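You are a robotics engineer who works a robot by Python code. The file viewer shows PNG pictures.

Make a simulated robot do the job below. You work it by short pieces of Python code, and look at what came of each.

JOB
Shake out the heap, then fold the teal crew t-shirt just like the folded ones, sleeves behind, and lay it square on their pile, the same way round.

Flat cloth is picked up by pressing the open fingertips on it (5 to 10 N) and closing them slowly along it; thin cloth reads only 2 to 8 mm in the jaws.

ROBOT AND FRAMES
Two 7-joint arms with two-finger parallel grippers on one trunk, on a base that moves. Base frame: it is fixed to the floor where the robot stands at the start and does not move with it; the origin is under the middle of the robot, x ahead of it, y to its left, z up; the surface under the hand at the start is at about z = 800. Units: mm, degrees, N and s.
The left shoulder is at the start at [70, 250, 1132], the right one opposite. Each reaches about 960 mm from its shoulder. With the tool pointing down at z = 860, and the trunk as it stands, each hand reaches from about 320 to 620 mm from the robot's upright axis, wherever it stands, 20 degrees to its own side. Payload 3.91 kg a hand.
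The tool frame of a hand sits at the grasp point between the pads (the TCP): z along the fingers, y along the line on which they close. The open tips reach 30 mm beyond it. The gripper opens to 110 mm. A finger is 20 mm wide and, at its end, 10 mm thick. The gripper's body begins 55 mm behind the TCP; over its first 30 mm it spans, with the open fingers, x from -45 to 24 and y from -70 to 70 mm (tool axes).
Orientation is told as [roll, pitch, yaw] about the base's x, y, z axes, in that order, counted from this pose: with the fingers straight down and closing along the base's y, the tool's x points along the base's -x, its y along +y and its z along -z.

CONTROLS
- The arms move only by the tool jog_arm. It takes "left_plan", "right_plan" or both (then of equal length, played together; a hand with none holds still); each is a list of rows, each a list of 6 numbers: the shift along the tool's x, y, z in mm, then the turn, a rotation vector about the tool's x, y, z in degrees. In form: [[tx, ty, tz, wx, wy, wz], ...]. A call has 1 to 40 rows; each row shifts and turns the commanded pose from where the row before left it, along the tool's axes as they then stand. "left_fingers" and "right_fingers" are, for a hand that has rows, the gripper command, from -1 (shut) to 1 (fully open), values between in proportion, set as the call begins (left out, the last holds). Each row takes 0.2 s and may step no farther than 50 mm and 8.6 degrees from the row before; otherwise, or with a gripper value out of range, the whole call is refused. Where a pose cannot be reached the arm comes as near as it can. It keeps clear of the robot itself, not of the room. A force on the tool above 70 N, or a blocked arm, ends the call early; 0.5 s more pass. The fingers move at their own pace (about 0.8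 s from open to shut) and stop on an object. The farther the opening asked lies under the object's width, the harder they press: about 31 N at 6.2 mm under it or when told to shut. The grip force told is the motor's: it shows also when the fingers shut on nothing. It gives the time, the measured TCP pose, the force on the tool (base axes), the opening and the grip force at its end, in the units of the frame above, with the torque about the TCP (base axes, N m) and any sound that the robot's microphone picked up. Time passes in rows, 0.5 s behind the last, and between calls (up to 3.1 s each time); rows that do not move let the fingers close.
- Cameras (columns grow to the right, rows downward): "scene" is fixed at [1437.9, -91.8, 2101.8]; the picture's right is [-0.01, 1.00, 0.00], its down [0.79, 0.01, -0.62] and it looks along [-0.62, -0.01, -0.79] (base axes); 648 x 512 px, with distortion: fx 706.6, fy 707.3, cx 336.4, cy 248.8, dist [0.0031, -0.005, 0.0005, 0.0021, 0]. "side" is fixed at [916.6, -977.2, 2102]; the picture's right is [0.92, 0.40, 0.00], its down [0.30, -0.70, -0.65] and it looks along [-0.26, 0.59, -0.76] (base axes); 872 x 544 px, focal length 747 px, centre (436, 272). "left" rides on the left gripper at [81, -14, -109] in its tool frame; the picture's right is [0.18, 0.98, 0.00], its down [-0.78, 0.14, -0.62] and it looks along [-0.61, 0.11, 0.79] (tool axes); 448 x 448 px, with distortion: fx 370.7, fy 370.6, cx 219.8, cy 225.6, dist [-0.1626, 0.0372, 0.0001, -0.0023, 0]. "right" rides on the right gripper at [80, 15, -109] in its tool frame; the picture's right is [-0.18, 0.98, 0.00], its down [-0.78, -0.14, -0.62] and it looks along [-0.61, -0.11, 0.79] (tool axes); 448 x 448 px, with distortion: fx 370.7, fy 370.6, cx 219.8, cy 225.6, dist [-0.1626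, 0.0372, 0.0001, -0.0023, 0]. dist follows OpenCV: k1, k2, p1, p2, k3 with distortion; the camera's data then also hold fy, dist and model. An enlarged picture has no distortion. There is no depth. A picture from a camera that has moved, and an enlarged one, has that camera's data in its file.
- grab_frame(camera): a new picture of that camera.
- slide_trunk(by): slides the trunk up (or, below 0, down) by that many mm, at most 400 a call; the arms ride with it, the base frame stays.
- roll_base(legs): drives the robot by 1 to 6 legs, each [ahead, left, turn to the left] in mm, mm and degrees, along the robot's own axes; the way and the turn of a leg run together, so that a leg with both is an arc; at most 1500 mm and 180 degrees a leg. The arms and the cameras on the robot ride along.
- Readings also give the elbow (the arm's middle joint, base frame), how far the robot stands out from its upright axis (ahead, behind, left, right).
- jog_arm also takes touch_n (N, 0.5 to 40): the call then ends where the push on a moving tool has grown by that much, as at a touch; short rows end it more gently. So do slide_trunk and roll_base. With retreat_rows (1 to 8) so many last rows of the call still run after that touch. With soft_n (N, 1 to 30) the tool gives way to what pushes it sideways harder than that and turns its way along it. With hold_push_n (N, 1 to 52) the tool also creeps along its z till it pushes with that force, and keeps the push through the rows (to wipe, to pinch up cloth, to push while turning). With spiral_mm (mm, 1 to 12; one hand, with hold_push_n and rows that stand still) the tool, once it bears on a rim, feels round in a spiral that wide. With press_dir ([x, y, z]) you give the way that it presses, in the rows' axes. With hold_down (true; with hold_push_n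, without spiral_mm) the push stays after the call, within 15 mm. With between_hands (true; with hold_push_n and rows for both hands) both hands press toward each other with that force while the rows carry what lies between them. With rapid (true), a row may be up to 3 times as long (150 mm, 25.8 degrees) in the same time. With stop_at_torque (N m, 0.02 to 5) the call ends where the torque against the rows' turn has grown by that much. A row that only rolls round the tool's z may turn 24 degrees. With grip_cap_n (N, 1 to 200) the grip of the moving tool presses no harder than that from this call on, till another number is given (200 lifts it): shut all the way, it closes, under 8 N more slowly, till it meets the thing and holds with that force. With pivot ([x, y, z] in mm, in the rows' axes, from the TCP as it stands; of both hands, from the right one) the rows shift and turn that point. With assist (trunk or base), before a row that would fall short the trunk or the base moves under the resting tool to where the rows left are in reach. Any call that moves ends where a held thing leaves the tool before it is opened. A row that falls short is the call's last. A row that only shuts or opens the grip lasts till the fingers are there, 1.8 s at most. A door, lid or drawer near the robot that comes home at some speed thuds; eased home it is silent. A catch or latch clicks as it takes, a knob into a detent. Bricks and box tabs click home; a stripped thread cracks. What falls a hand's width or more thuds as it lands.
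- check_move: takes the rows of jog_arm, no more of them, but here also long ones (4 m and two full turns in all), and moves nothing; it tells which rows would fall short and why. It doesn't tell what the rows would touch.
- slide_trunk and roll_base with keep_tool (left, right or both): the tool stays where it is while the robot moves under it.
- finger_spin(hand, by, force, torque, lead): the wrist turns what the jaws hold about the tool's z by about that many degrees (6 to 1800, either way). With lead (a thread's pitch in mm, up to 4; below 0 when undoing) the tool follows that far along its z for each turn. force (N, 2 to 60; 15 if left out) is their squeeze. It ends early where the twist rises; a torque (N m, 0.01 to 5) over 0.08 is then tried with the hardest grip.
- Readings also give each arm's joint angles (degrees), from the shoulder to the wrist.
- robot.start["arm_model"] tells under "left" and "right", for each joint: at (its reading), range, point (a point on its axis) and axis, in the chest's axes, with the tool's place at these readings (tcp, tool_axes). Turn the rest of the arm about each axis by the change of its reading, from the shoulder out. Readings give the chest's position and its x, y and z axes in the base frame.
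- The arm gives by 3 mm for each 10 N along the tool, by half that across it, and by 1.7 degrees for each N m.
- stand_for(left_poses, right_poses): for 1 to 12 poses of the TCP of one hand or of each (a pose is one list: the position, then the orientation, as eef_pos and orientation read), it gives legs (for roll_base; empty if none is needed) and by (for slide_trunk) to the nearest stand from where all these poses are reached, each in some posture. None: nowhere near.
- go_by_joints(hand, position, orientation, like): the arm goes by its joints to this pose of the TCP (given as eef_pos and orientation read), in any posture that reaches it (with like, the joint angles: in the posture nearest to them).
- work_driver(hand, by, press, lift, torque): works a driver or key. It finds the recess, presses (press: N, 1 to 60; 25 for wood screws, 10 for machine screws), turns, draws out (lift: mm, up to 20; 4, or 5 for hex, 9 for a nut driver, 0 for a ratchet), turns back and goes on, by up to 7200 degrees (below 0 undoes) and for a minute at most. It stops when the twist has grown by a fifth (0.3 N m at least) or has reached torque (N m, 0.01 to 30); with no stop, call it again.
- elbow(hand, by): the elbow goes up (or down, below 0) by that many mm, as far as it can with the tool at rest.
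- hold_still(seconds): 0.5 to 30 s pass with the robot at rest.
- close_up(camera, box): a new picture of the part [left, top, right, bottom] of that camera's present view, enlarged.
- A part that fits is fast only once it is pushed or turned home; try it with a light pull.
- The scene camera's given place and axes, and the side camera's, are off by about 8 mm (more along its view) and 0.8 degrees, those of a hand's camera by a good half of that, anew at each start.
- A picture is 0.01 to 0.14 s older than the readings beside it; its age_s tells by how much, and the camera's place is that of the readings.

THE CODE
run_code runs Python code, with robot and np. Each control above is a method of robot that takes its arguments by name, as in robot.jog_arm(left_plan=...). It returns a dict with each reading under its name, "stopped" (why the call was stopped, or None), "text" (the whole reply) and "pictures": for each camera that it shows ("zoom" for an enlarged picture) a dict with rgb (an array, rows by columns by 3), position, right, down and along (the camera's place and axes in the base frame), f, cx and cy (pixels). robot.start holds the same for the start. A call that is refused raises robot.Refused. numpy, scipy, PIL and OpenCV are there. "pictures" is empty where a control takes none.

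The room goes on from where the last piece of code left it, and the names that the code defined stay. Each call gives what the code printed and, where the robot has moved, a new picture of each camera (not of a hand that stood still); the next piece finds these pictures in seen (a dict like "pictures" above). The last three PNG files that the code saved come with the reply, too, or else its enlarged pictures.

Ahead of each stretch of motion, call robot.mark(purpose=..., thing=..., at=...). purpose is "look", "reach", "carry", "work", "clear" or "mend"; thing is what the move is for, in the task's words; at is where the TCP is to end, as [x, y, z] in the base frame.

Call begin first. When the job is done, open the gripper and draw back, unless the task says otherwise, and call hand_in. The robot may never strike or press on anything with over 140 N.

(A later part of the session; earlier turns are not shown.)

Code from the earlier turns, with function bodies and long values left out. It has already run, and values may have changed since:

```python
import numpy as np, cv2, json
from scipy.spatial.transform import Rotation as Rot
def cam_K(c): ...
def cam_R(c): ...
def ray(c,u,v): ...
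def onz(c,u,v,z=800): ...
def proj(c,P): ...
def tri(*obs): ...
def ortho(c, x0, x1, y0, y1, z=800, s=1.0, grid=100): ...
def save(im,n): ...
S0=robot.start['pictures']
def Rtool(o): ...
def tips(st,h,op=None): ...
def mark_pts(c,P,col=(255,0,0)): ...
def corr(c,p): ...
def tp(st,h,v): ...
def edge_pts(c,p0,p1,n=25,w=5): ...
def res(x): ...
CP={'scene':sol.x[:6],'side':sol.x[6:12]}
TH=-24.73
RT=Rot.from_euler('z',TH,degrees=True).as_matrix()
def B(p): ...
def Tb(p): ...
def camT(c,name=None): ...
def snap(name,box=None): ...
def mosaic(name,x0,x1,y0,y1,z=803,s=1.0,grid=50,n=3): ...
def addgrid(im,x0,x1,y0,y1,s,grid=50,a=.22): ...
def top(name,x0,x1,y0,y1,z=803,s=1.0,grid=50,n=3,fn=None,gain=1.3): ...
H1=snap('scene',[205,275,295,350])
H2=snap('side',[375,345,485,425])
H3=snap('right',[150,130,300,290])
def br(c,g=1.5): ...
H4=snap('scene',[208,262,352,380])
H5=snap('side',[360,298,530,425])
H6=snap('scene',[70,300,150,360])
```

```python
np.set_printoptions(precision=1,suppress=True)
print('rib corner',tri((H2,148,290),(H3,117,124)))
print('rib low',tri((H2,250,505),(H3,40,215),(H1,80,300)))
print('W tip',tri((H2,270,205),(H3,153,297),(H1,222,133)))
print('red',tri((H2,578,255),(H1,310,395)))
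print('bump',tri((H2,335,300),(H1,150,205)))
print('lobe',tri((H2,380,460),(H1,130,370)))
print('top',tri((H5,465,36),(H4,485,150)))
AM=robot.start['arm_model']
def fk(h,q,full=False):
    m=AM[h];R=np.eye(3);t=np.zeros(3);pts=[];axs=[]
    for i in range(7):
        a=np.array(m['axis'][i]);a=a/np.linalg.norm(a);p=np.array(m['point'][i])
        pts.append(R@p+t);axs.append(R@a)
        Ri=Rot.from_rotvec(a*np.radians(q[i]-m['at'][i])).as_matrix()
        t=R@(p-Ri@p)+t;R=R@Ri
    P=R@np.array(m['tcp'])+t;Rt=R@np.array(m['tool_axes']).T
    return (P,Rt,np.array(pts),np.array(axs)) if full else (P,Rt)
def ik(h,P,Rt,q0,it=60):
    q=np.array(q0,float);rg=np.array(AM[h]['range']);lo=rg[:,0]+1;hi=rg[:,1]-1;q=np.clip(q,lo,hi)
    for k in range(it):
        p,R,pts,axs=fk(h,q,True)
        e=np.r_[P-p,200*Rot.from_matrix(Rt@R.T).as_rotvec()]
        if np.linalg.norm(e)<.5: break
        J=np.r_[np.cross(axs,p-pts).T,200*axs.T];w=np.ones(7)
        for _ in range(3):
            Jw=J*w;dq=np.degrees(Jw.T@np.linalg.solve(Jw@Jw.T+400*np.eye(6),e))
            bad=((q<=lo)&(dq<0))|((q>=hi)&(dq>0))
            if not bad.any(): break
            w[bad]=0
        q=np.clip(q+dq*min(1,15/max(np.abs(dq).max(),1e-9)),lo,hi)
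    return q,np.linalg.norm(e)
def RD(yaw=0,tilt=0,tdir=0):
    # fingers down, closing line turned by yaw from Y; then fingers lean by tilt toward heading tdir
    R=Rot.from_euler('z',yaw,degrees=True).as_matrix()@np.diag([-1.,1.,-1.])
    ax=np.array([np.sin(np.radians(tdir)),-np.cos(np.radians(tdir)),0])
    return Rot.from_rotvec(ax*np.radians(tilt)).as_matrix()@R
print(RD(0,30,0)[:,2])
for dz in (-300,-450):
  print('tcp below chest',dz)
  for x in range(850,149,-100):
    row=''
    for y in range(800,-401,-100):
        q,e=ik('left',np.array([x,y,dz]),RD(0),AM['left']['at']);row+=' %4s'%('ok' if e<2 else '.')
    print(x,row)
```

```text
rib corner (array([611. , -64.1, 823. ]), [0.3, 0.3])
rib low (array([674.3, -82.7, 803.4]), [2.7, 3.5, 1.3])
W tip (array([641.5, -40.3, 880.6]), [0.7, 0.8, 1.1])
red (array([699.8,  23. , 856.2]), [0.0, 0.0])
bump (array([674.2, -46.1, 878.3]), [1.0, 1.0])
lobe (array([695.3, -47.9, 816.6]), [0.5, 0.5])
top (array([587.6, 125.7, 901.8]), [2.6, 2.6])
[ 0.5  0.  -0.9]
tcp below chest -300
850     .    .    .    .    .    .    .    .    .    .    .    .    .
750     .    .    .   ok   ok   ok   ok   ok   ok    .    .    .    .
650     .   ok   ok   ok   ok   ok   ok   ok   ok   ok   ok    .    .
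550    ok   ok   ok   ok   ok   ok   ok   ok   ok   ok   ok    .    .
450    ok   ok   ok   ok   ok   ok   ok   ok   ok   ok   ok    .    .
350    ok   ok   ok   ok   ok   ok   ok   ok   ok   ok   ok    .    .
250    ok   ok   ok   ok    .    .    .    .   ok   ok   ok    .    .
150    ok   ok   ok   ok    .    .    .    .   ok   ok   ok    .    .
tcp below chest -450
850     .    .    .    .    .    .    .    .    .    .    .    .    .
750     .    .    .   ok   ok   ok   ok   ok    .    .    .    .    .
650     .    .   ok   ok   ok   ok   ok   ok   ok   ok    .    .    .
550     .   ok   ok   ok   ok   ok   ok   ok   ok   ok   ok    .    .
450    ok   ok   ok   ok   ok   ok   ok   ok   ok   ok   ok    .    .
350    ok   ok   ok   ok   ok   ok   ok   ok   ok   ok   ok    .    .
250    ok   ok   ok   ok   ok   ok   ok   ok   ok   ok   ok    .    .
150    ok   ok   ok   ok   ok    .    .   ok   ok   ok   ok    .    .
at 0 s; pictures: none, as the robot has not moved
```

```python
from scipy.spatial.transform import Slerp
ST=dict(robot.start)
def upd(r):
    for k,v in r.items():
        if k not in ('pictures','text'): ST[k]=v
    return r
def pose(h): return Tb(ST[h+'_eef_pos']), RT.T@Rtool(ST[h+'_orientation'])
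def base_T():
    x,y,a=ST['robot x, y, heading'];return Tb([x,y,0])[:2],a-TH
def show(r=None):
    if r is not None and r.get('stopped'): print('STOPPED:',r['stopped'])
    for h in ('left','right'):
        p,R=pose(h);print(h,p,'z',np.round(R[:,2],2).tolist(),'y',np.round(R[:,1],2).tolist(),'F',Tb(ST[h+'_contact_force']),'open',ST[h+'_opening'],'grip',ST[h+'_grip_force'],'q',np.round(ST[h+'_joint angles']).astype(int).tolist(),'elb',Tb(ST[h+'_elbow']))
    print('base',base_T(),'chest z',ST['chest position'][2],'t',ST['clock'])
def mk(purpose,thing,at): robot.mark(purpose=purpose,thing=thing,at=[float(round(v,1)) for v in B(at)])
def drive(X,Y,hd=0,**kw):
    p,a=base_T();d=Rot.from_euler('z',-a,degrees=True).as_matrix()[:2,:2]@(np.array([X,Y])-p);t=np.radians(hd-a)
    if abs(t)>1e-3: d=np.linalg.solve(np.array([[np.sin(t),-(1-np.cos(t))],[1-np.cos(t),np.sin(t)]])/t,d)
    return upd(robot.roll_base(legs=[[float(d[0]),float(d[1]),float(hd-a)]],**kw))
def to_rows(p0,R0,seq):
    rows=[]
    for p,R in seq:
        rows.append([float(v) for v in np.r_[R0.T@(p-p0),np.degrees(Rot.from_matrix(R0.T@R).as_rotvec())]]);p0,R0=p,R
    return rows
def paths(W,step=40,ang=7,smooth=0):
    # W: {hand:[(p,R),...]} equal numbers of waypoints; returns dense poses, in step with each other
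    cur={h:pose(h) for h in W};out={h:[] for h in W};n=len(next(iter(W.values())))
    for i in range(n):
        tg={h:(np.array(W[h][i][0],float),W[h][i][1] if W[h][i][1] is not None else cur[h][1]) for h in W}
        s=step[i] if isinstance(step,(list,tuple)) else step
        m=max(1,*[int(np.ceil(max(np.linalg.norm(tg[h][0]-cur[h][0])/s,np.degrees(Rot.from_matrix(cur[h][1].T@tg[h][1]).magnitude())/ang)-1e-6)) for h in W])
        for h in W:
            rv=Rot.from_matrix(cur[h][1].T@tg[h][1]).as_rotvec()
            for k in range(1,m+1):
                out[h].append((cur[h][0]+(tg[h][0]-cur[h][0])*k/m,cur[h][1]@Rot.from_rotvec(rv*k/m).as_matrix()))
            cur[h]=tg[h]
    return out
def plan(W,step=40,ang=7,hold=0):
    D=paths(W,step,ang);return {h+'_plan':to_rows(*pose(h),D[h])+[[0.]*6]*hold for h in W}
def chk(W,step=40,ang=7):
    pl=plan(W,step,ang);print('rows',len(next(iter(pl.values()))));r=robot.check_move(**pl);print(r['text']);return r
def go(W,step=40,ang=7,hold=0,fing=None,quiet=False,**kw):
    pl=plan(W,step,ang,hold)
    for h,v in (fing or {}).items(): pl[h+'_fingers']=float(np.clip(v/55-1,-1,1))
    r=upd(robot.jog_arm(**pl,**kw))
    if not quiet: show(r)
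    elif r.get('stopped'): print('STOPPED:',r['stopped'])
    return r
mk('reach','teal t-shirt collar',[630,-65,835])
r=drive(50,170,0);show(r);print(r['text'])
```

```text
left [ 467.7  225.4 1043.7] z [-0.01, 0.0, -1.0] y [-0.0, 1.0, 0.0] F [0.1 0.3 0. ] open 109.9 grip 0.0 q [80, 23, -62, 122, 95, -115, 98] elb [ 490.5  560.4 1078. ]
right [ 475.1  -86.7 1048.4] z [-0.0, -0.0, -1.0] y [-0.01, 1.0, 0.0] F [-0.  -0.2 -0.2] open 109.9 grip 0.1 q [74, 56, -51, 129, -81, 115, -108] elb [ 352.7 -397.9 1079. ]
base (array([ 49.4, 170.8]), -0.16999999999999815) chest z 1132.0 t 2.1
clock: 2.1
left_eef_pos: [519.1, 9.1, 1043.7]
left_orientation: [0.1, 0.4, -24.7]
left_contact_force: [0.2, 0.2, 0.0]
left_moment: [-0.02, 0.02, 0.01]
left_opening: 109.9
left_grip_force: 0.0
left_joint angles: [80.4, 22.6, -62.4, 121.7, 95.1, -114.9, 98.0]
left_elbow: [679.9, 303.8, 1078.0]
right_eef_pos: [395.3, -277.5, 1048.4]
right_orientation: [0.0, 0.2, -24.4]
right_contact_force: [-0.1, -0.2, -0.2]
right_moment: [0.03, -0.01, 0.0]
right_opening: 109.9
right_grip_force: 0.1
right_joint angles: [74.1, 55.6, -51.3, 129.1, -80.6, 115.4, -107.7]
right_elbow: [153.9, -509.0, 1079.0]
trunk travel left (down, up): [-567.0, 373.0]
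robot x, y, heading: [116.3, 134.5, -24.9]
stands out: [510.0, 290.0, 470.0, 650.0]
chest position: [120.2, 134.0, 1132.0]
chest axes: [[0.9089, -0.417, -0.0039], [0.417, 0.9089, 0.0006], [0.0033, -0.0022, 1.0]]
at 2 s; pictures: scene, right, left, side
```

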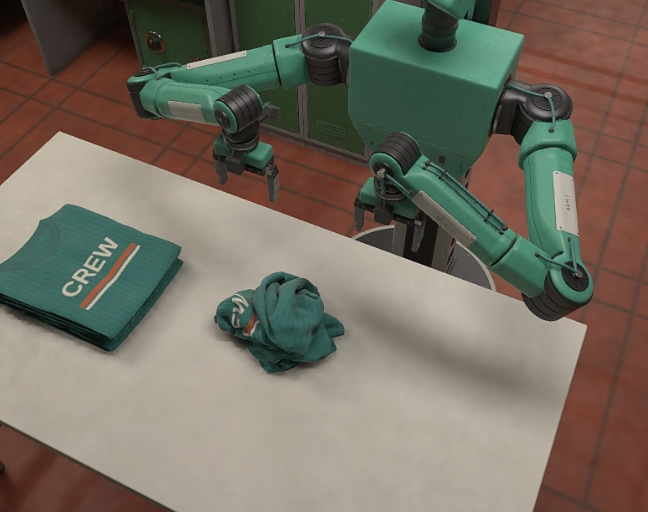

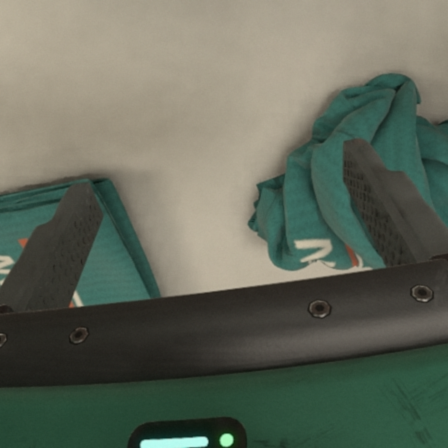

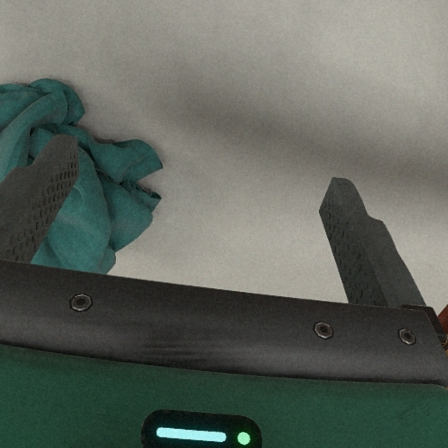

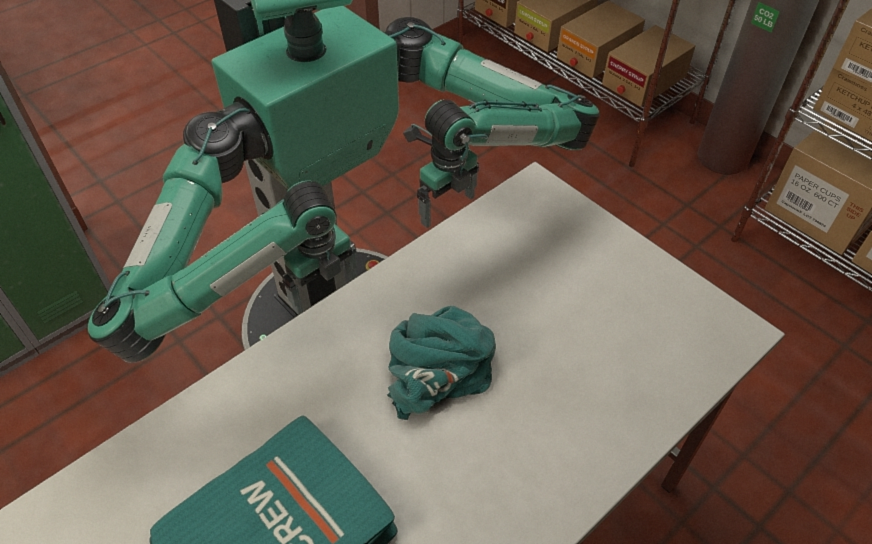

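```python
r=go({'right':[([628,-72,935],RD(0))]},fing={'right':70})
Hc=snap('right');save(br(Hc,1.2),'a.png')
print(proj(Hc,[[611,-64,823],[674,-83,803],[641,-40,880]]))
```

```text
left [ 467.1  225.4 1043.8] z [-0.01, 0.0, -1.0] y [-0.0, 1.0, 0.0] F [ 0.2  0.1 -0.1] open 109.9 grip 0.0 q [80, 22, -62, 122, 95, -115, 98] elb [ 490.5  560.4 1078. ]
right [627.8 -70.8 936.1] z [-0.0, 0.0, -1.0] y [-0.0, 1.0, 0.0] F [ 0.1 -0.2 -0.1] open 69.9 grip 0.1 q [79, 48, -75, 104, -96, 98, -125] elb [ 398.4 -360.5 1080. ]
base (array([ 49.3, 170.8]), -0.16999999999999815) chest z 1130.5 t 4.2
[[226.5  81. ]
 [214.8 161.9]
 [285.  164.3]]
at 4 s; pictures: scene, right, side, a.png
```

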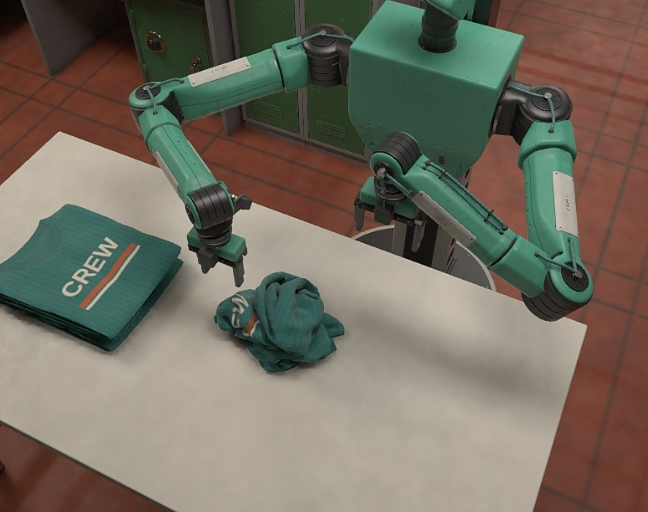

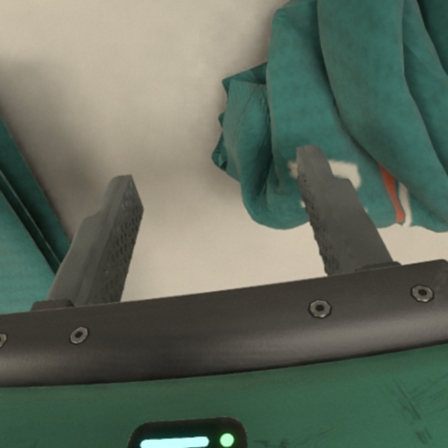

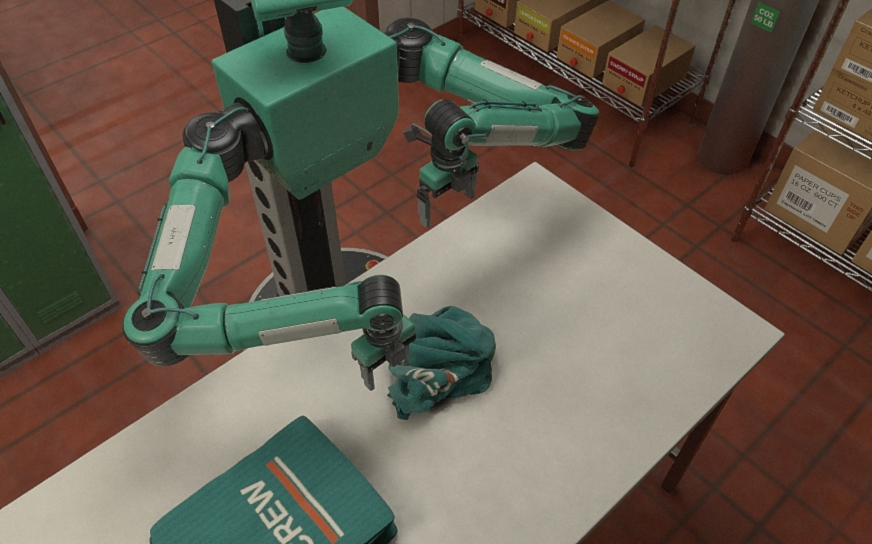

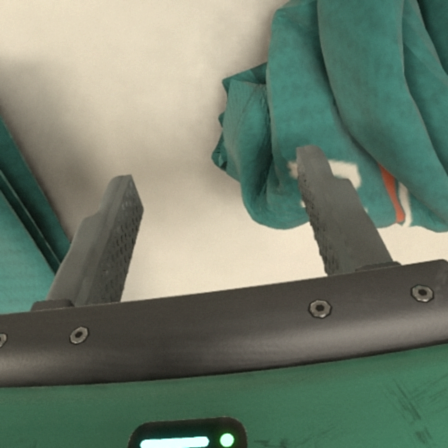

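```python
print(onz(Hc,268,100,855),onz(Hc,272,150,875),onz(Hc,225,110,815))
r=go({'right':[([626,-76,860],RD(0))]},fing={'right':56},quiet=True)
r=go({'right':[([626,-74,826],RD(0))]},step=6,touch_n=5)
```

```text
[615.3 -43.2 855. ] [634.5 -45.4 875. ] [631.7 -68.4 815. ]
STOPPED: stopped in row 5 (right hand): the force on the tool changed by as much as was asked; the commanded pose now lies on the row's line, as far along as the tool got
left [ 467.5  225.7 1043.7] z [-0.01, 0.0, -1.0] y [-0.0, 1.0, 0.0] F [-0.  -0.1  0.2] open 109.9 grip 0.0 q [80, 22, -62, 122, 95, -115, 98] elb [ 490.5  560.4 1078. ]
right [625.5 -75.  845.2] z [0.0, 0.01, -1.0] y [0.0, 1.0, 0.01] F [-0.5 -0.7  4. ] open 55.9 grip 0.0 q [71, 48, -79, 103, -103, 90, -126] elb [ 386.4 -361.2 1043. ]
base (array([ 49.3, 170.8]), -0.16999999999999815) chest z 1130.4 t 7.0
at 7 s; pictures: scene, right, side
```

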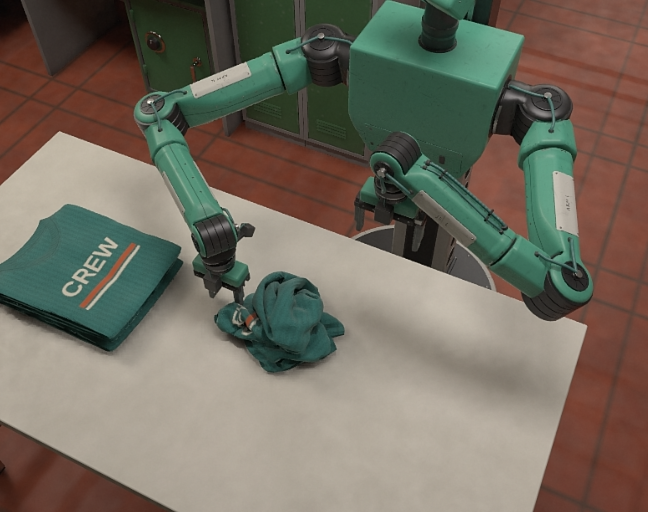

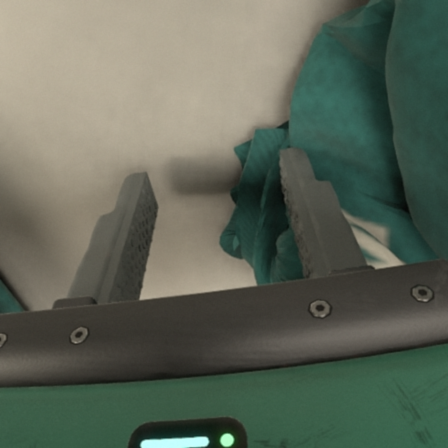

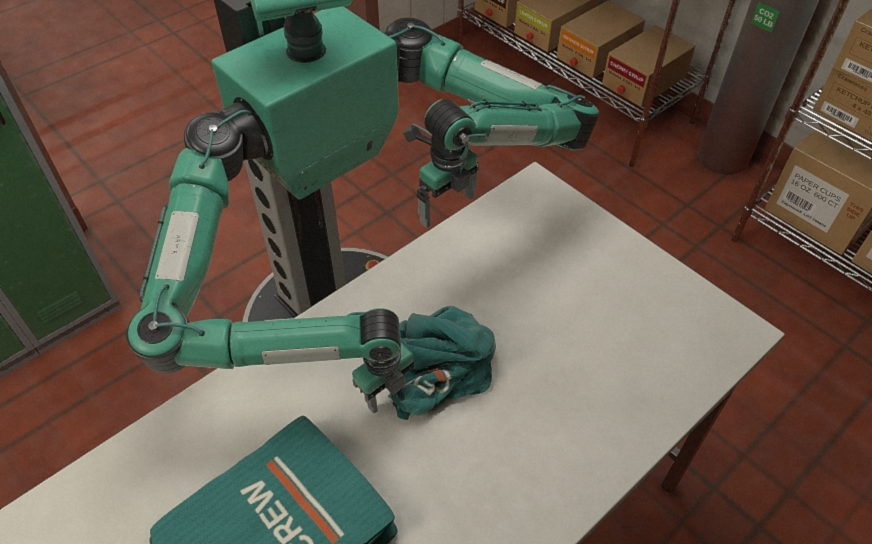

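```python
r=upd(robot.jog_arm(right_plan=[[0,2,0,0,0,0]]*5+[[0]*6]*2,right_fingers=-1,hold_push_n=7,grip_cap_n=200));show(r)
```

```text
left [ 467.1  225.5 1043.9] z [-0.01, 0.0, -1.0] y [0.0, 1.0, 0.0] F [0.1 0.  0.2] open 109.9 grip 0.0 q [80, 22, -62, 122, 95, -115, 98] elb [ 490.5  560.4 1078. ]
right [626.2 -65.6 839.8] z [0.01, 0.0, -1.0] y [0.0, 1.0, 0.0] F [ 0.  -1.7  5.6] open 1.6 grip 30.8 q [71, 47, -79, 103, -104, 89, -125] elb [ 391.7 -355.6 1039.9]
base (array([ 49.3, 170.8]), -0.16999999999999815) chest z 1130.6 t 8.8
at 9 s; pictures: scene, right, side
```

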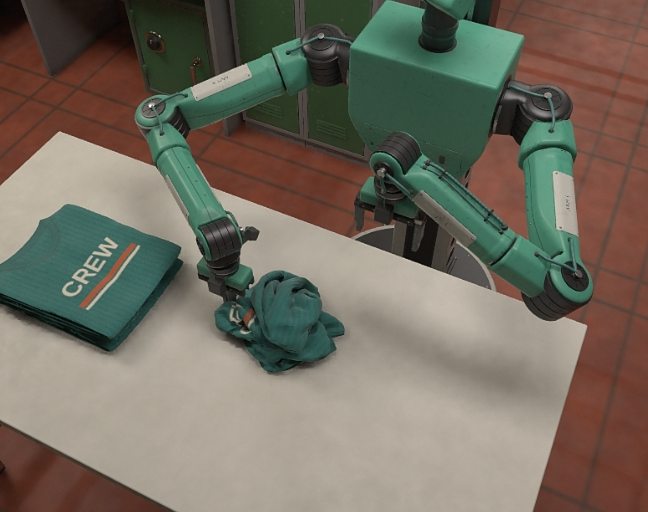

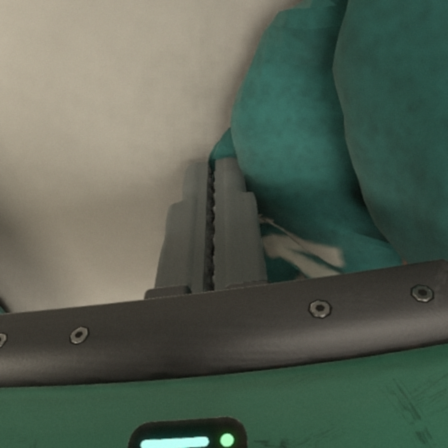

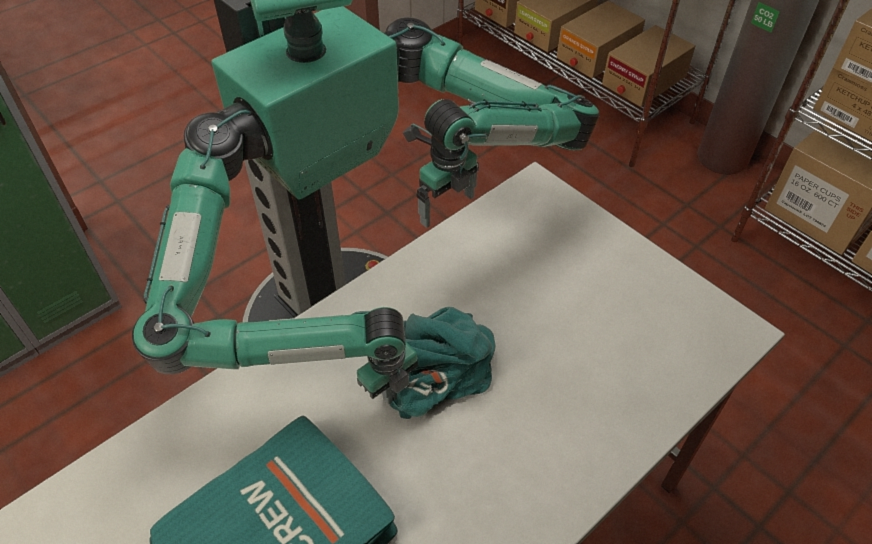

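```python
mk('work','teal t-shirt: lift and shake out',[626,-66,1140])
r=upd(robot.slide_trunk(by=300));show(r)
```

```text
left [ 467.6  225.7 1343.3] z [-0.01, 0.0, -1.0] y [-0.0, 1.0, 0.0] F [0.3 0.  0. ] open 109.9 grip 0.0 q [80, 22, -62, 122, 95, -115, 98] elb [ 490.5  560.6 1378.1]
right [ 626.5  -65.4 1136.5] z [0.0, 0.0, -1.0] y [0.0, 1.0, 0.0] F [ 0.2 -0.1 -0.8] open 1.6 grip 30.6 q [70, 47, -79, 103, -104, 89, -125] elb [ 391.8 -355.7 1339. ]
base (array([ 49.3, 170.8]), -0.16999999999999815) chest z 1430.4 t 13.2
at 14 s; pictures: scene, right, left, side
```

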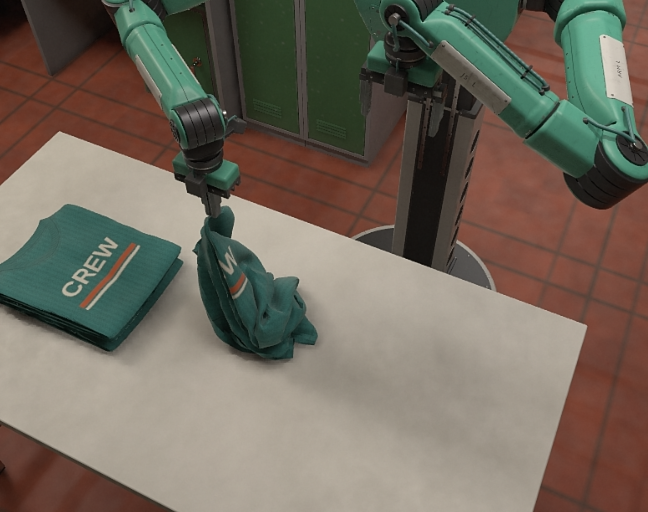

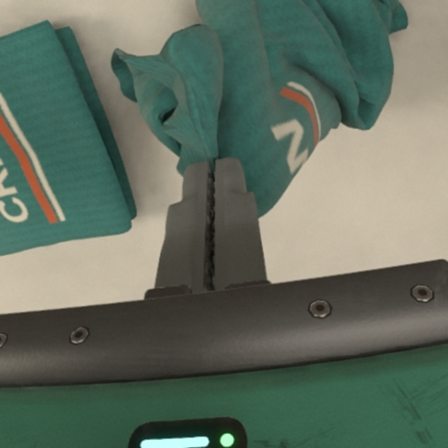

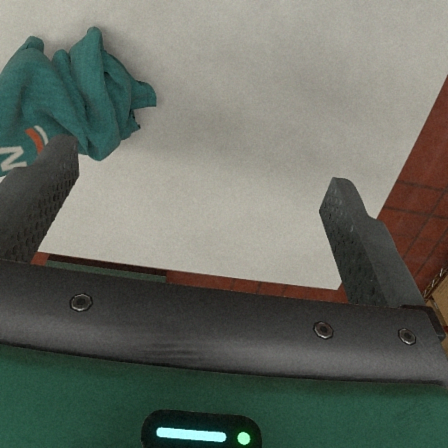

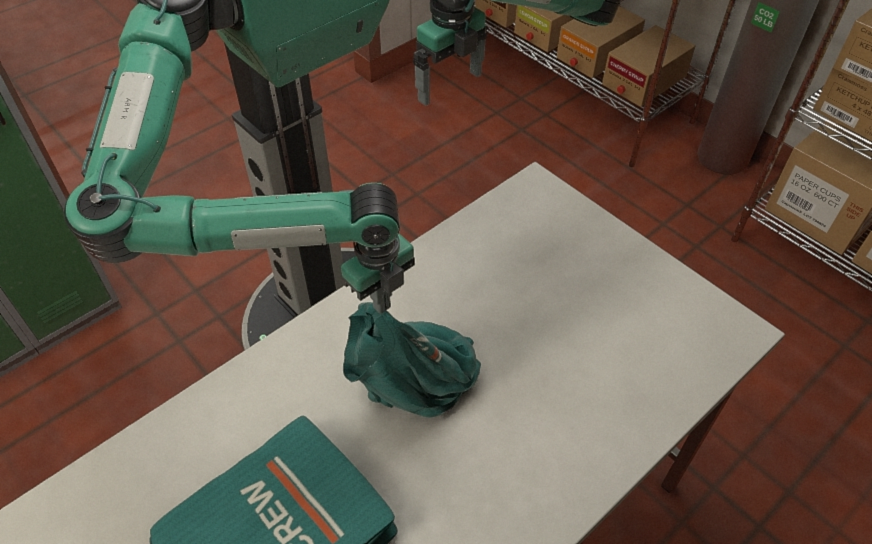

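```python
W={'right':[([690,70,1400],RD(0,15,0)),([720,100,1620],RD(0,45,0))]}
c=chk(W,45)
```

```text
rows 12
every row is in reach
at 14 s; pictures: scene, side
```

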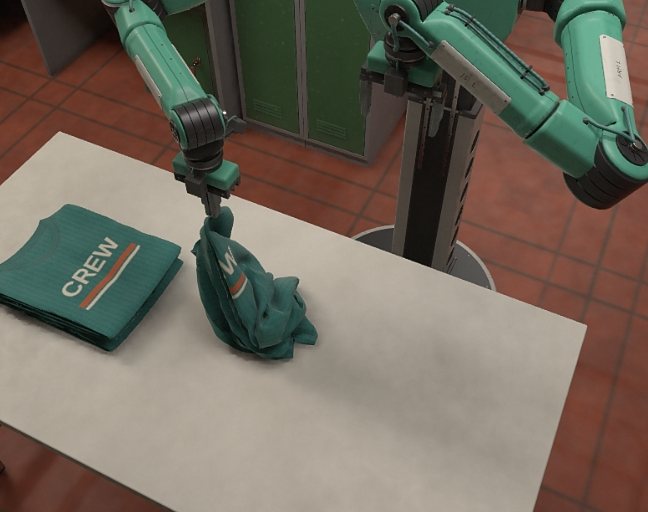

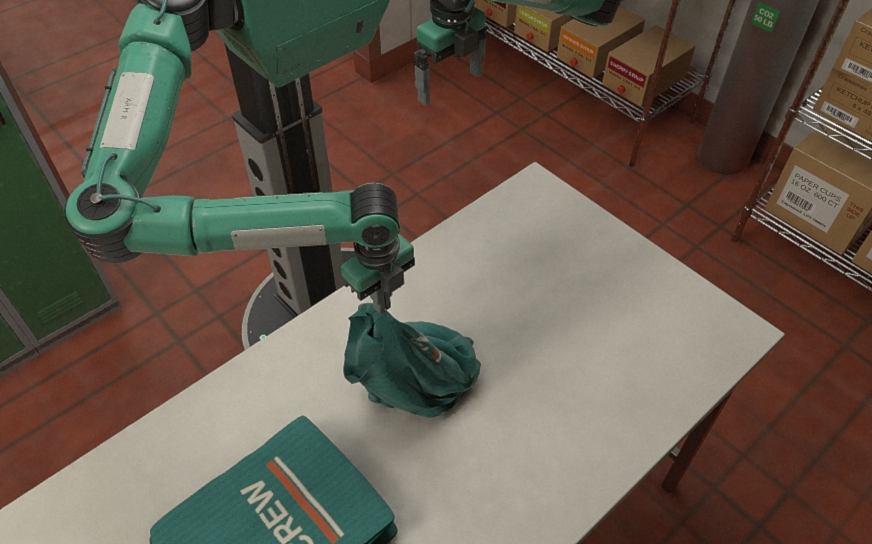

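```python
mk('work','teal t-shirt: lift and shake out',[720,100,1620])
r=go(W,40,hold=2)
```

```text
left [ 467.4  226.2 1343.8] z [-0.01, 0.0, -1.0] y [-0.0, 1.0, 0.0] F [-0.   0.1  0. ] open 109.9 grip 0.1 q [81, 22, -62, 122, 96, -115, 98] elb [ 490.5  560.6 1378.1]
right [ 719.5  100.5 1620.4] z [0.71, 0.0, -0.71] y [-0.0, 1.0, 0.0] F [-0.7 -0.7 -2.8] open 1.6 grip 30.5 q [113, 22, -72, 86, -111, 97, -120] elb [ 463.5 -208.2 1586.1]
base (array([ 49.3, 170.8]), -0.16999999999999815) chest z 1430.2 t 18.2
at 19 s; pictures: scene, right, side
```

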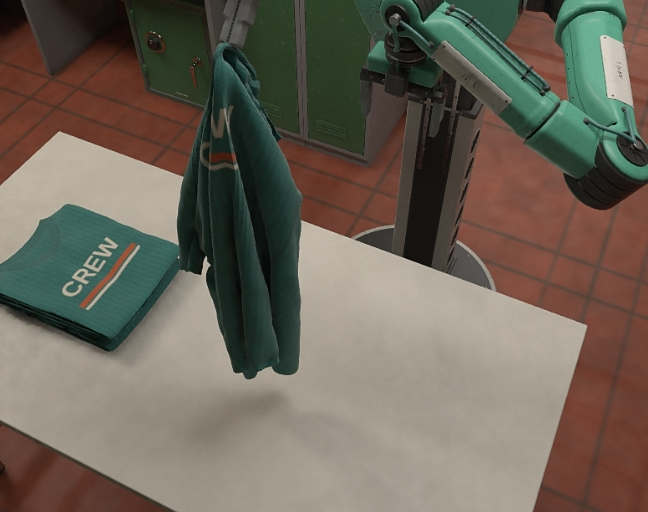

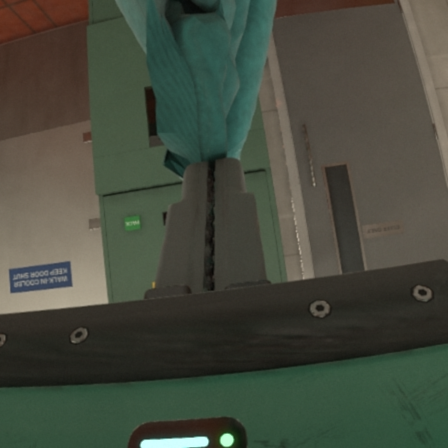

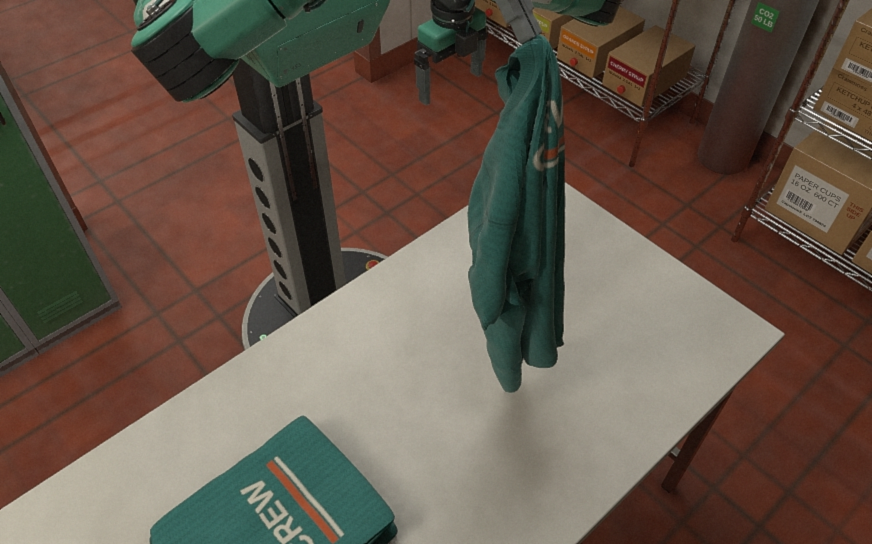

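```python
A1=snap('scene',[130,20,350,210]);A2=snap('side',[400,20,650,200]);A3=snap('scene',[120,180,360,390])
save(br(A1,1.8),'a.png');save(br(A2,1.8),'b.png');save(br(A3,1.8),'c.png')
```

```text
at 21 s; pictures: a.png, b.png, c.png
```

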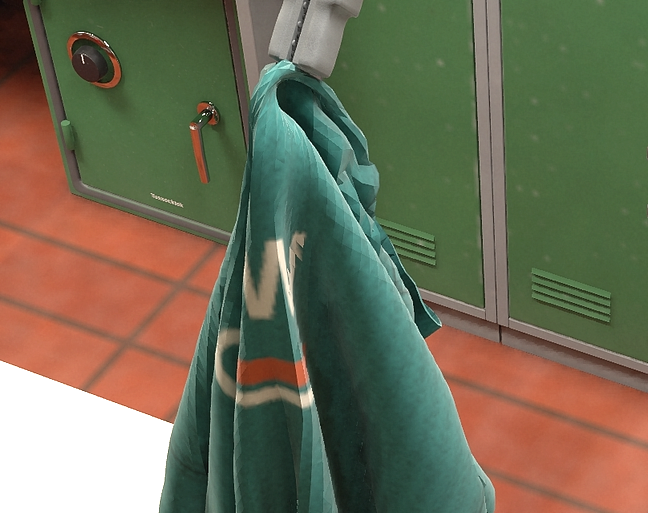

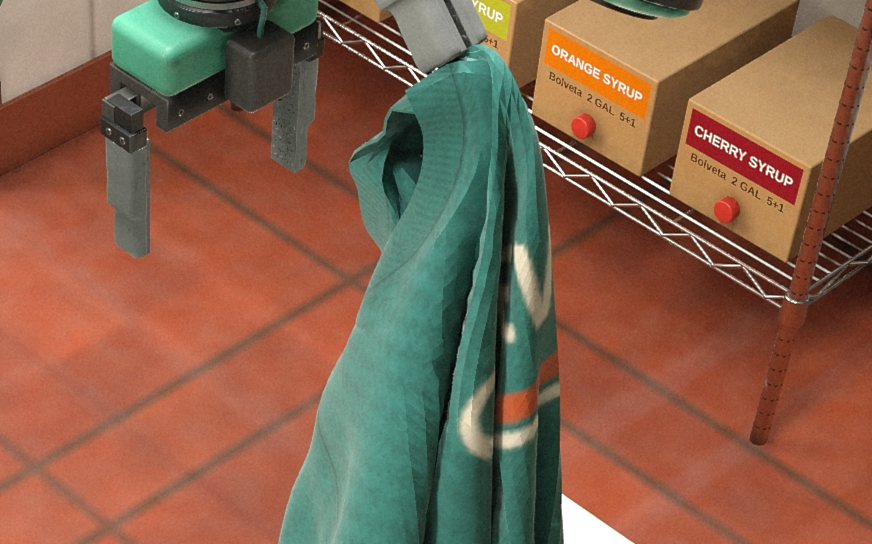

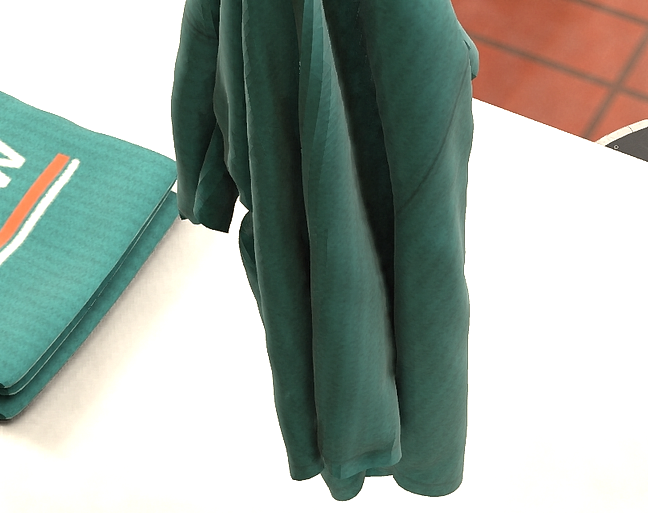

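```python
p,R=pose('right')
seq=[(p+np.array(d,float),R) for d in ([10,20,70],[-10,-20,-20],[10,20,70],[-10,-20,-20],[10,20,70],[-10,-20,-20],[0,0,0])]
r=upd(robot.jog_arm(right_plan=to_rows(p,R,seq)+[[0]*6]*3,rapid=True));show(r)
A1=snap('scene',[130,20,350,210]);A2=snap('side',[380,20,680,220]);A3=snap('scene',[120,180,360,390])
save(br(A1,1.8),'a.png');save(br(A2,1.8),'b.png');save(br(A3,1.8),'c.png')
```

```text
left [ 467.6  226.3 1343.8] z [-0.01, 0.0, -1.0] y [-0.0, 1.0, 0.0] F [-0.   0.1  0.1] open 109.9 grip 0.0 q [81, 22, -62, 122, 95, -115, 98] elb [ 490.5  560.6 1378.1]
right [ 719.4  100.6 1620.4] z [0.71, -0.0, -0.71] y [0.0, 1.0, -0.0] F [-0.5 -0.7 -2.8] open 1.6 grip 31.0 q [113, 22, -72, 86, -111, 98, -120] elb [ 464.1 -206.7 1585.7]
base (array([ 49.3, 170.8]), -0.16999999999999815) chest z 1430.7 t 23.5
at 24 s; pictures: scene, side, a.png, b.png, c.png
```

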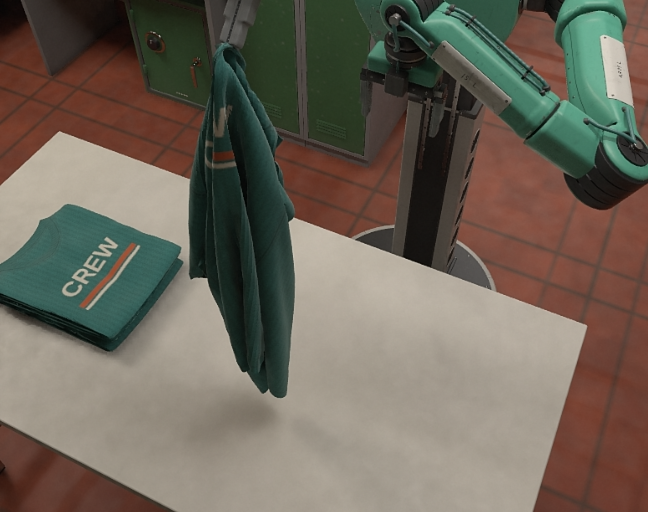

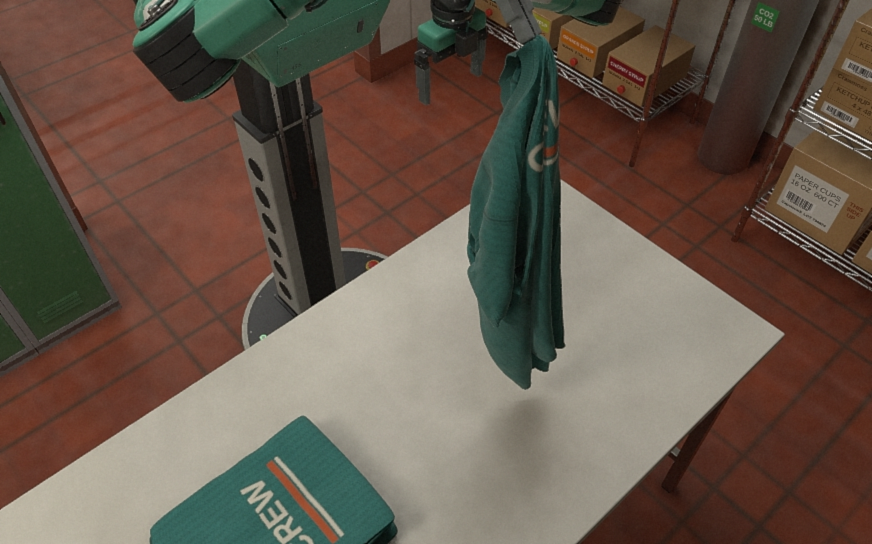

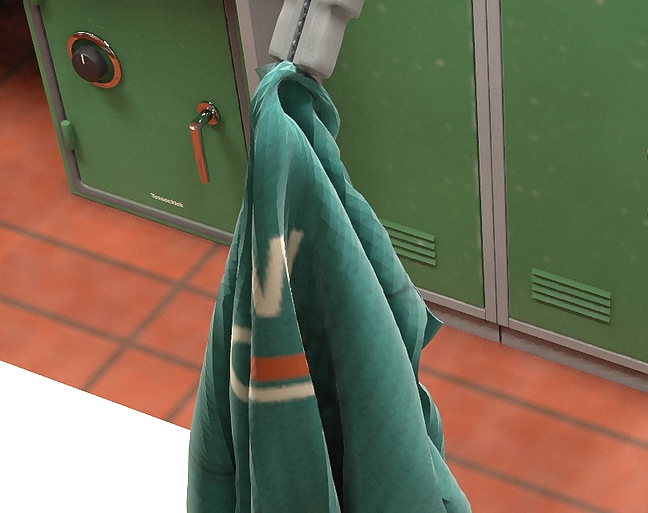

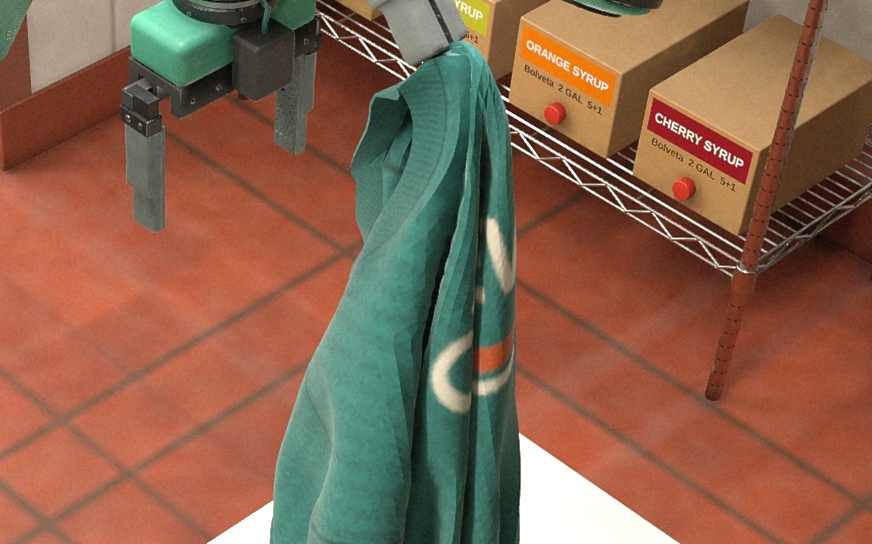

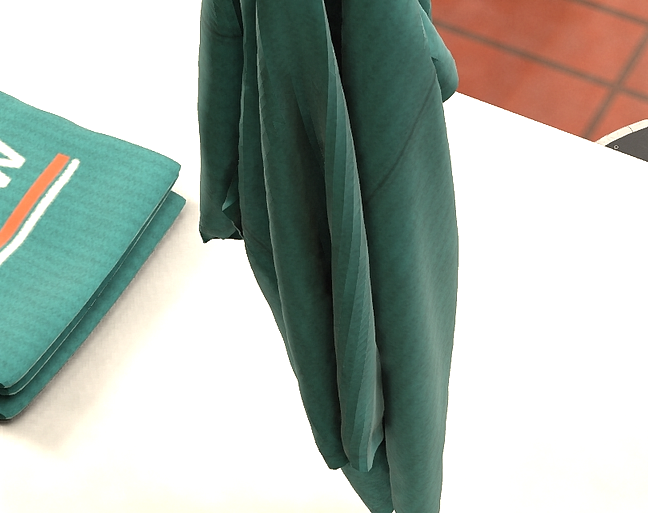

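```python
SC=camT(seen['scene'],'scene');SD=camT(seen['side'],'side')
print(tri((SC,280,397),(SD,548,366)),tri((SC,262,392),(SD,527,388)))
Wl=[([520,430,1343],RD(0)),([480,560,1343],RD(0)),([430,640,1300],RD(0)),([400,700,1280],RD(0))]
Wr=[([700,0,1570],RD(70,45,70)),([700,20,1470],RD(80,45,80)),([695,250,1180],RD(85,40,80)),([690,520,930],RD(85,35,70))]
W={'left':Wl,'right':Wr}
c=chk(W,40)
q=ST['right_joint angles']
def toC(p,R,cz=None,b=None):
    bp,a=base_T() if b is None else (np.array(b[:2]),b[2]);Rz=Rot.from_euler('z',a,degrees=True).as_matrix()
    cz=ST['chest position'][2] if cz is None else cz
    return Rz.T@(np.array(p,float)-np.r_[bp,cz])-np.array([3,0,0]),Rz.T@R
for p,R in Wr:
    q,e=ik('right',*toC(p,R),q);print(q,e)
```

```text
(array([817.1, 164.9, 901. ]), [2.0, 2.0]) (array([809.8, 118.6, 866.4]), [0.1, 0.1])
rows 35
right hand would fall short: row 8, 9, 10, 11, 12, 13, 14, 15, 23, 24, 25, 26, 27, 28, 29, 30, 31, 32, 33, 34, 35 (row 8: joint 7 at its end (1 is at the shoulder); short by 5.0 mm and 3.0 degrees; the last pose is in reach with the trunk moved by -450.0 mm; with assist the robot looks for a place from which the rows are in reach)
[  88.9   39.8  -46.4   92.8  -82.7   87.4 -171. ] 81.82084713939742
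[  76.8   43.2  -46.4  100.7  -87.    80.3 -171. ] 113.65505689523694
[ 103.9   15.2 -126.    92.2  -98.4   14.7 -171. ] 59.287038071966684
[  63.7  -22.  -117.3   38.9 -118.4   19.2 -171. ] 66.85302665114577
at 24 s; pictures: scene, side
```

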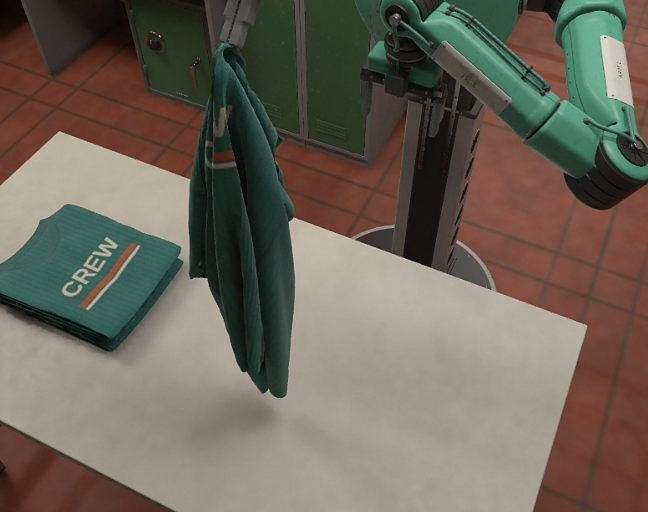

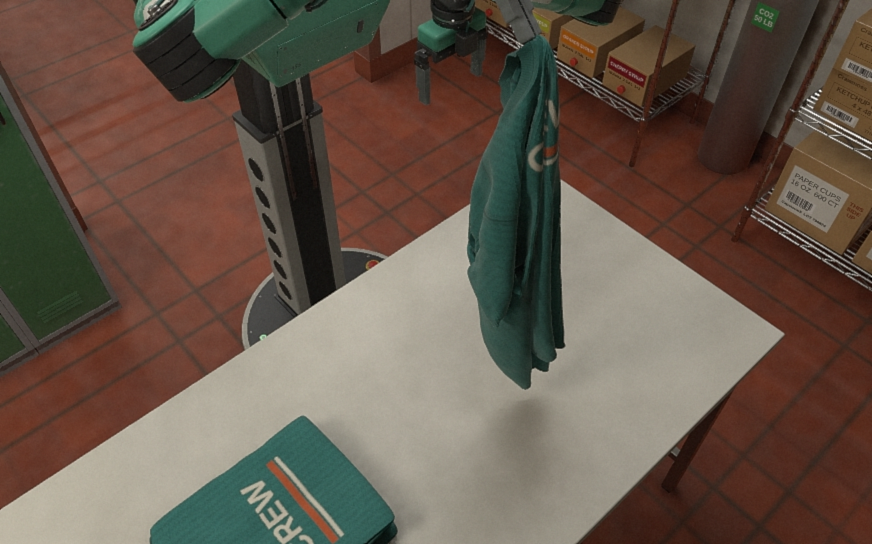

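```python
A4=snap('side',[440,60,580,250]);A5=snap('scene',[160,90,290,290])
save(br(A4,1.8),'a.png');save(br(A5,1.8),'b.png')
W={'left':[([520,330,1380],RD(60,30,-60)),([590,350,1410],RD(120,70,-60))],'right':[([715,110,1605],RD(-50,38,10)),([710,120,1595],RD(-100,32,20))]}
c=chk(W,40,8.3)
def simq(h,Wp,q=None,**kw):
    q=ST[h+'_joint angles'] if q is None else q
    for p,R in paths({h:Wp})[h]:
        q,e=ik(h,*toC(p,R,**kw),q)
        if e>3: print('  short',p,round(e))
    print(h,q)
    return q
for h in W: simq(h,W[h])
```

```text
rows 18
every row is in reach
left [ 67.7  67.8 -56.7 124.7  99.1 -35.5 171. ]
right [ 102.9   17.   -57.7   79.7 -106.2  103.7  -21.9]
at 24 s; pictures: scene, side, a.png, b.png
```

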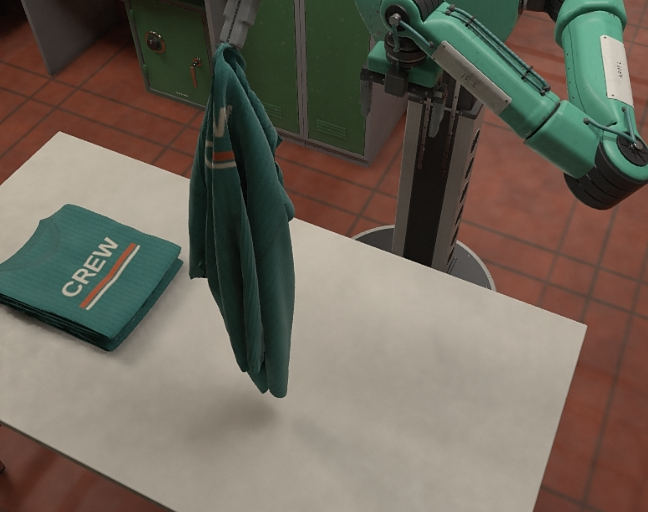

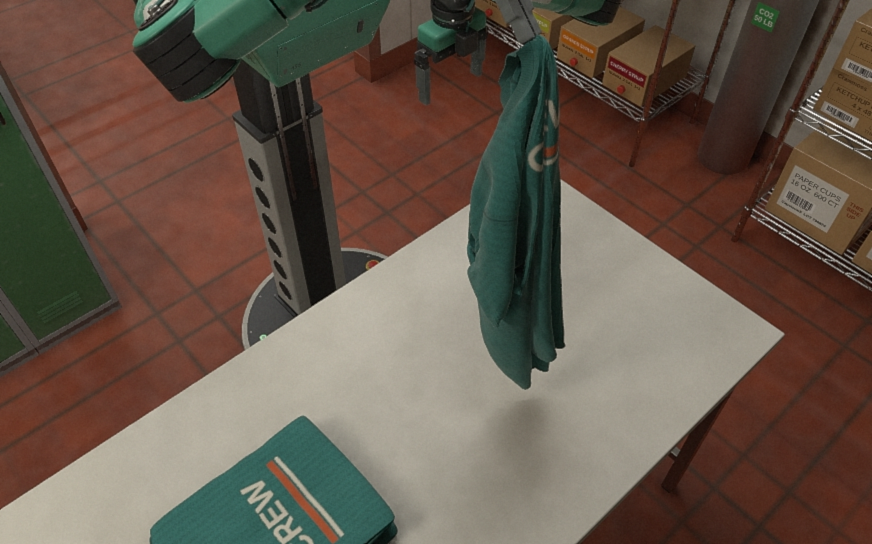

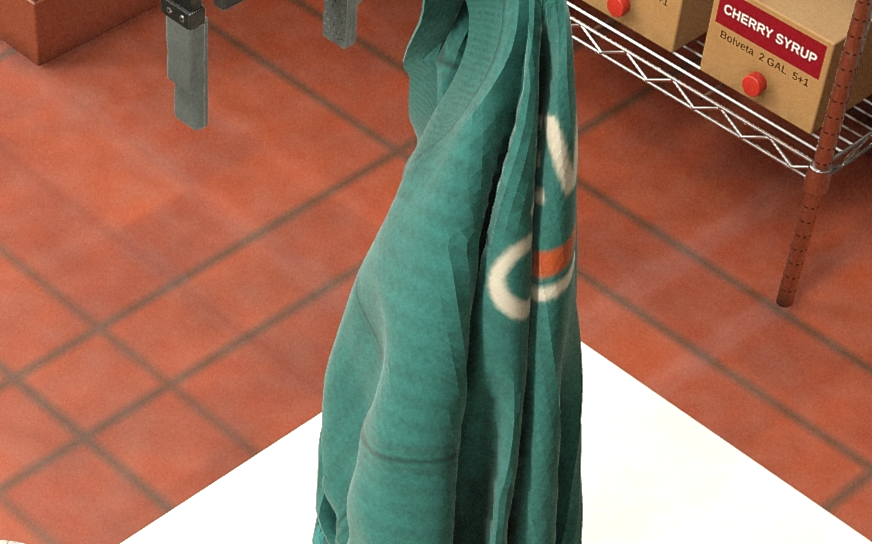

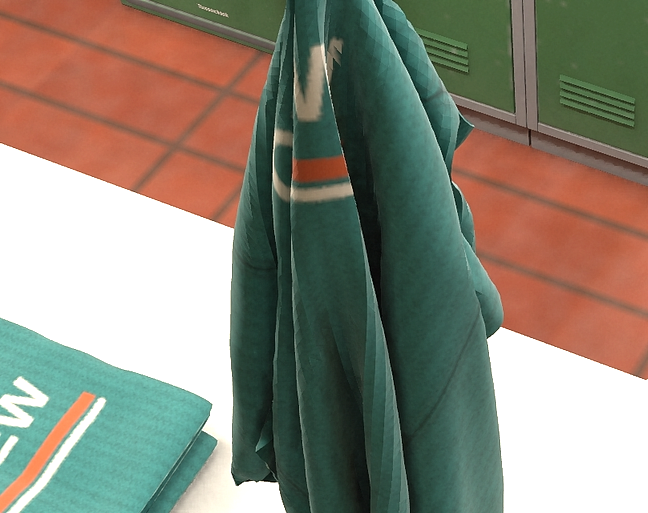

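```python
W={'left':[([540,370,1380],RD(45,30,-90)),([680,400,1410],RD(90,70,-90))],'right':[([705,110,1605],RD(-65,38,10)),([690,110,1600],RD(-130,32,20))]}
for h in W: simq(h,W[h])
c=chk(W,40,8.3)
if 'every row' in c['text']:
    mk('reach','teal t-shirt shoulder',[680,400,1410])
    r=go(W,40,8.3,hold=3,fing={'left':70})
```

```text
left [ 59.7  45.9 -34.9  87.5 124.8 -79.7 126.5]
right [ 101.1   17.7  -53.5   83.6 -107.4  107.8    9.4]
rows 18
every row is in reach
STOPPED: stopped in row 20 (right hand): the held thing left the tool; the commanded pose is now the measured one
left [ 679.7  401.5 1410.2] z [-0.0, -0.94, -0.34] y [-1.0, 0.0, 0.0] F [-0.2 -0.1  0.5] open 69.9 grip 0.1 q [67, 51, -48, 89, 133, -74, 122] elb [ 363.3  726.7 1341.9]
right [ 688.5  111.9 1600.3] z [0.5, 0.18, -0.85] y [0.69, -0.67, 0.27] F [0.2 0.4 0.6] open 0.0 grip 24.5 q [107, 22, -62, 85, -100, 102, 12] elb [ 478.3 -206.9 1550.1]
base (array([ 49.3, 170.8]), -0.16999999999999815) chest z 1431.6 t 28.5
at 29 s; pictures: scene, right, left, side
```

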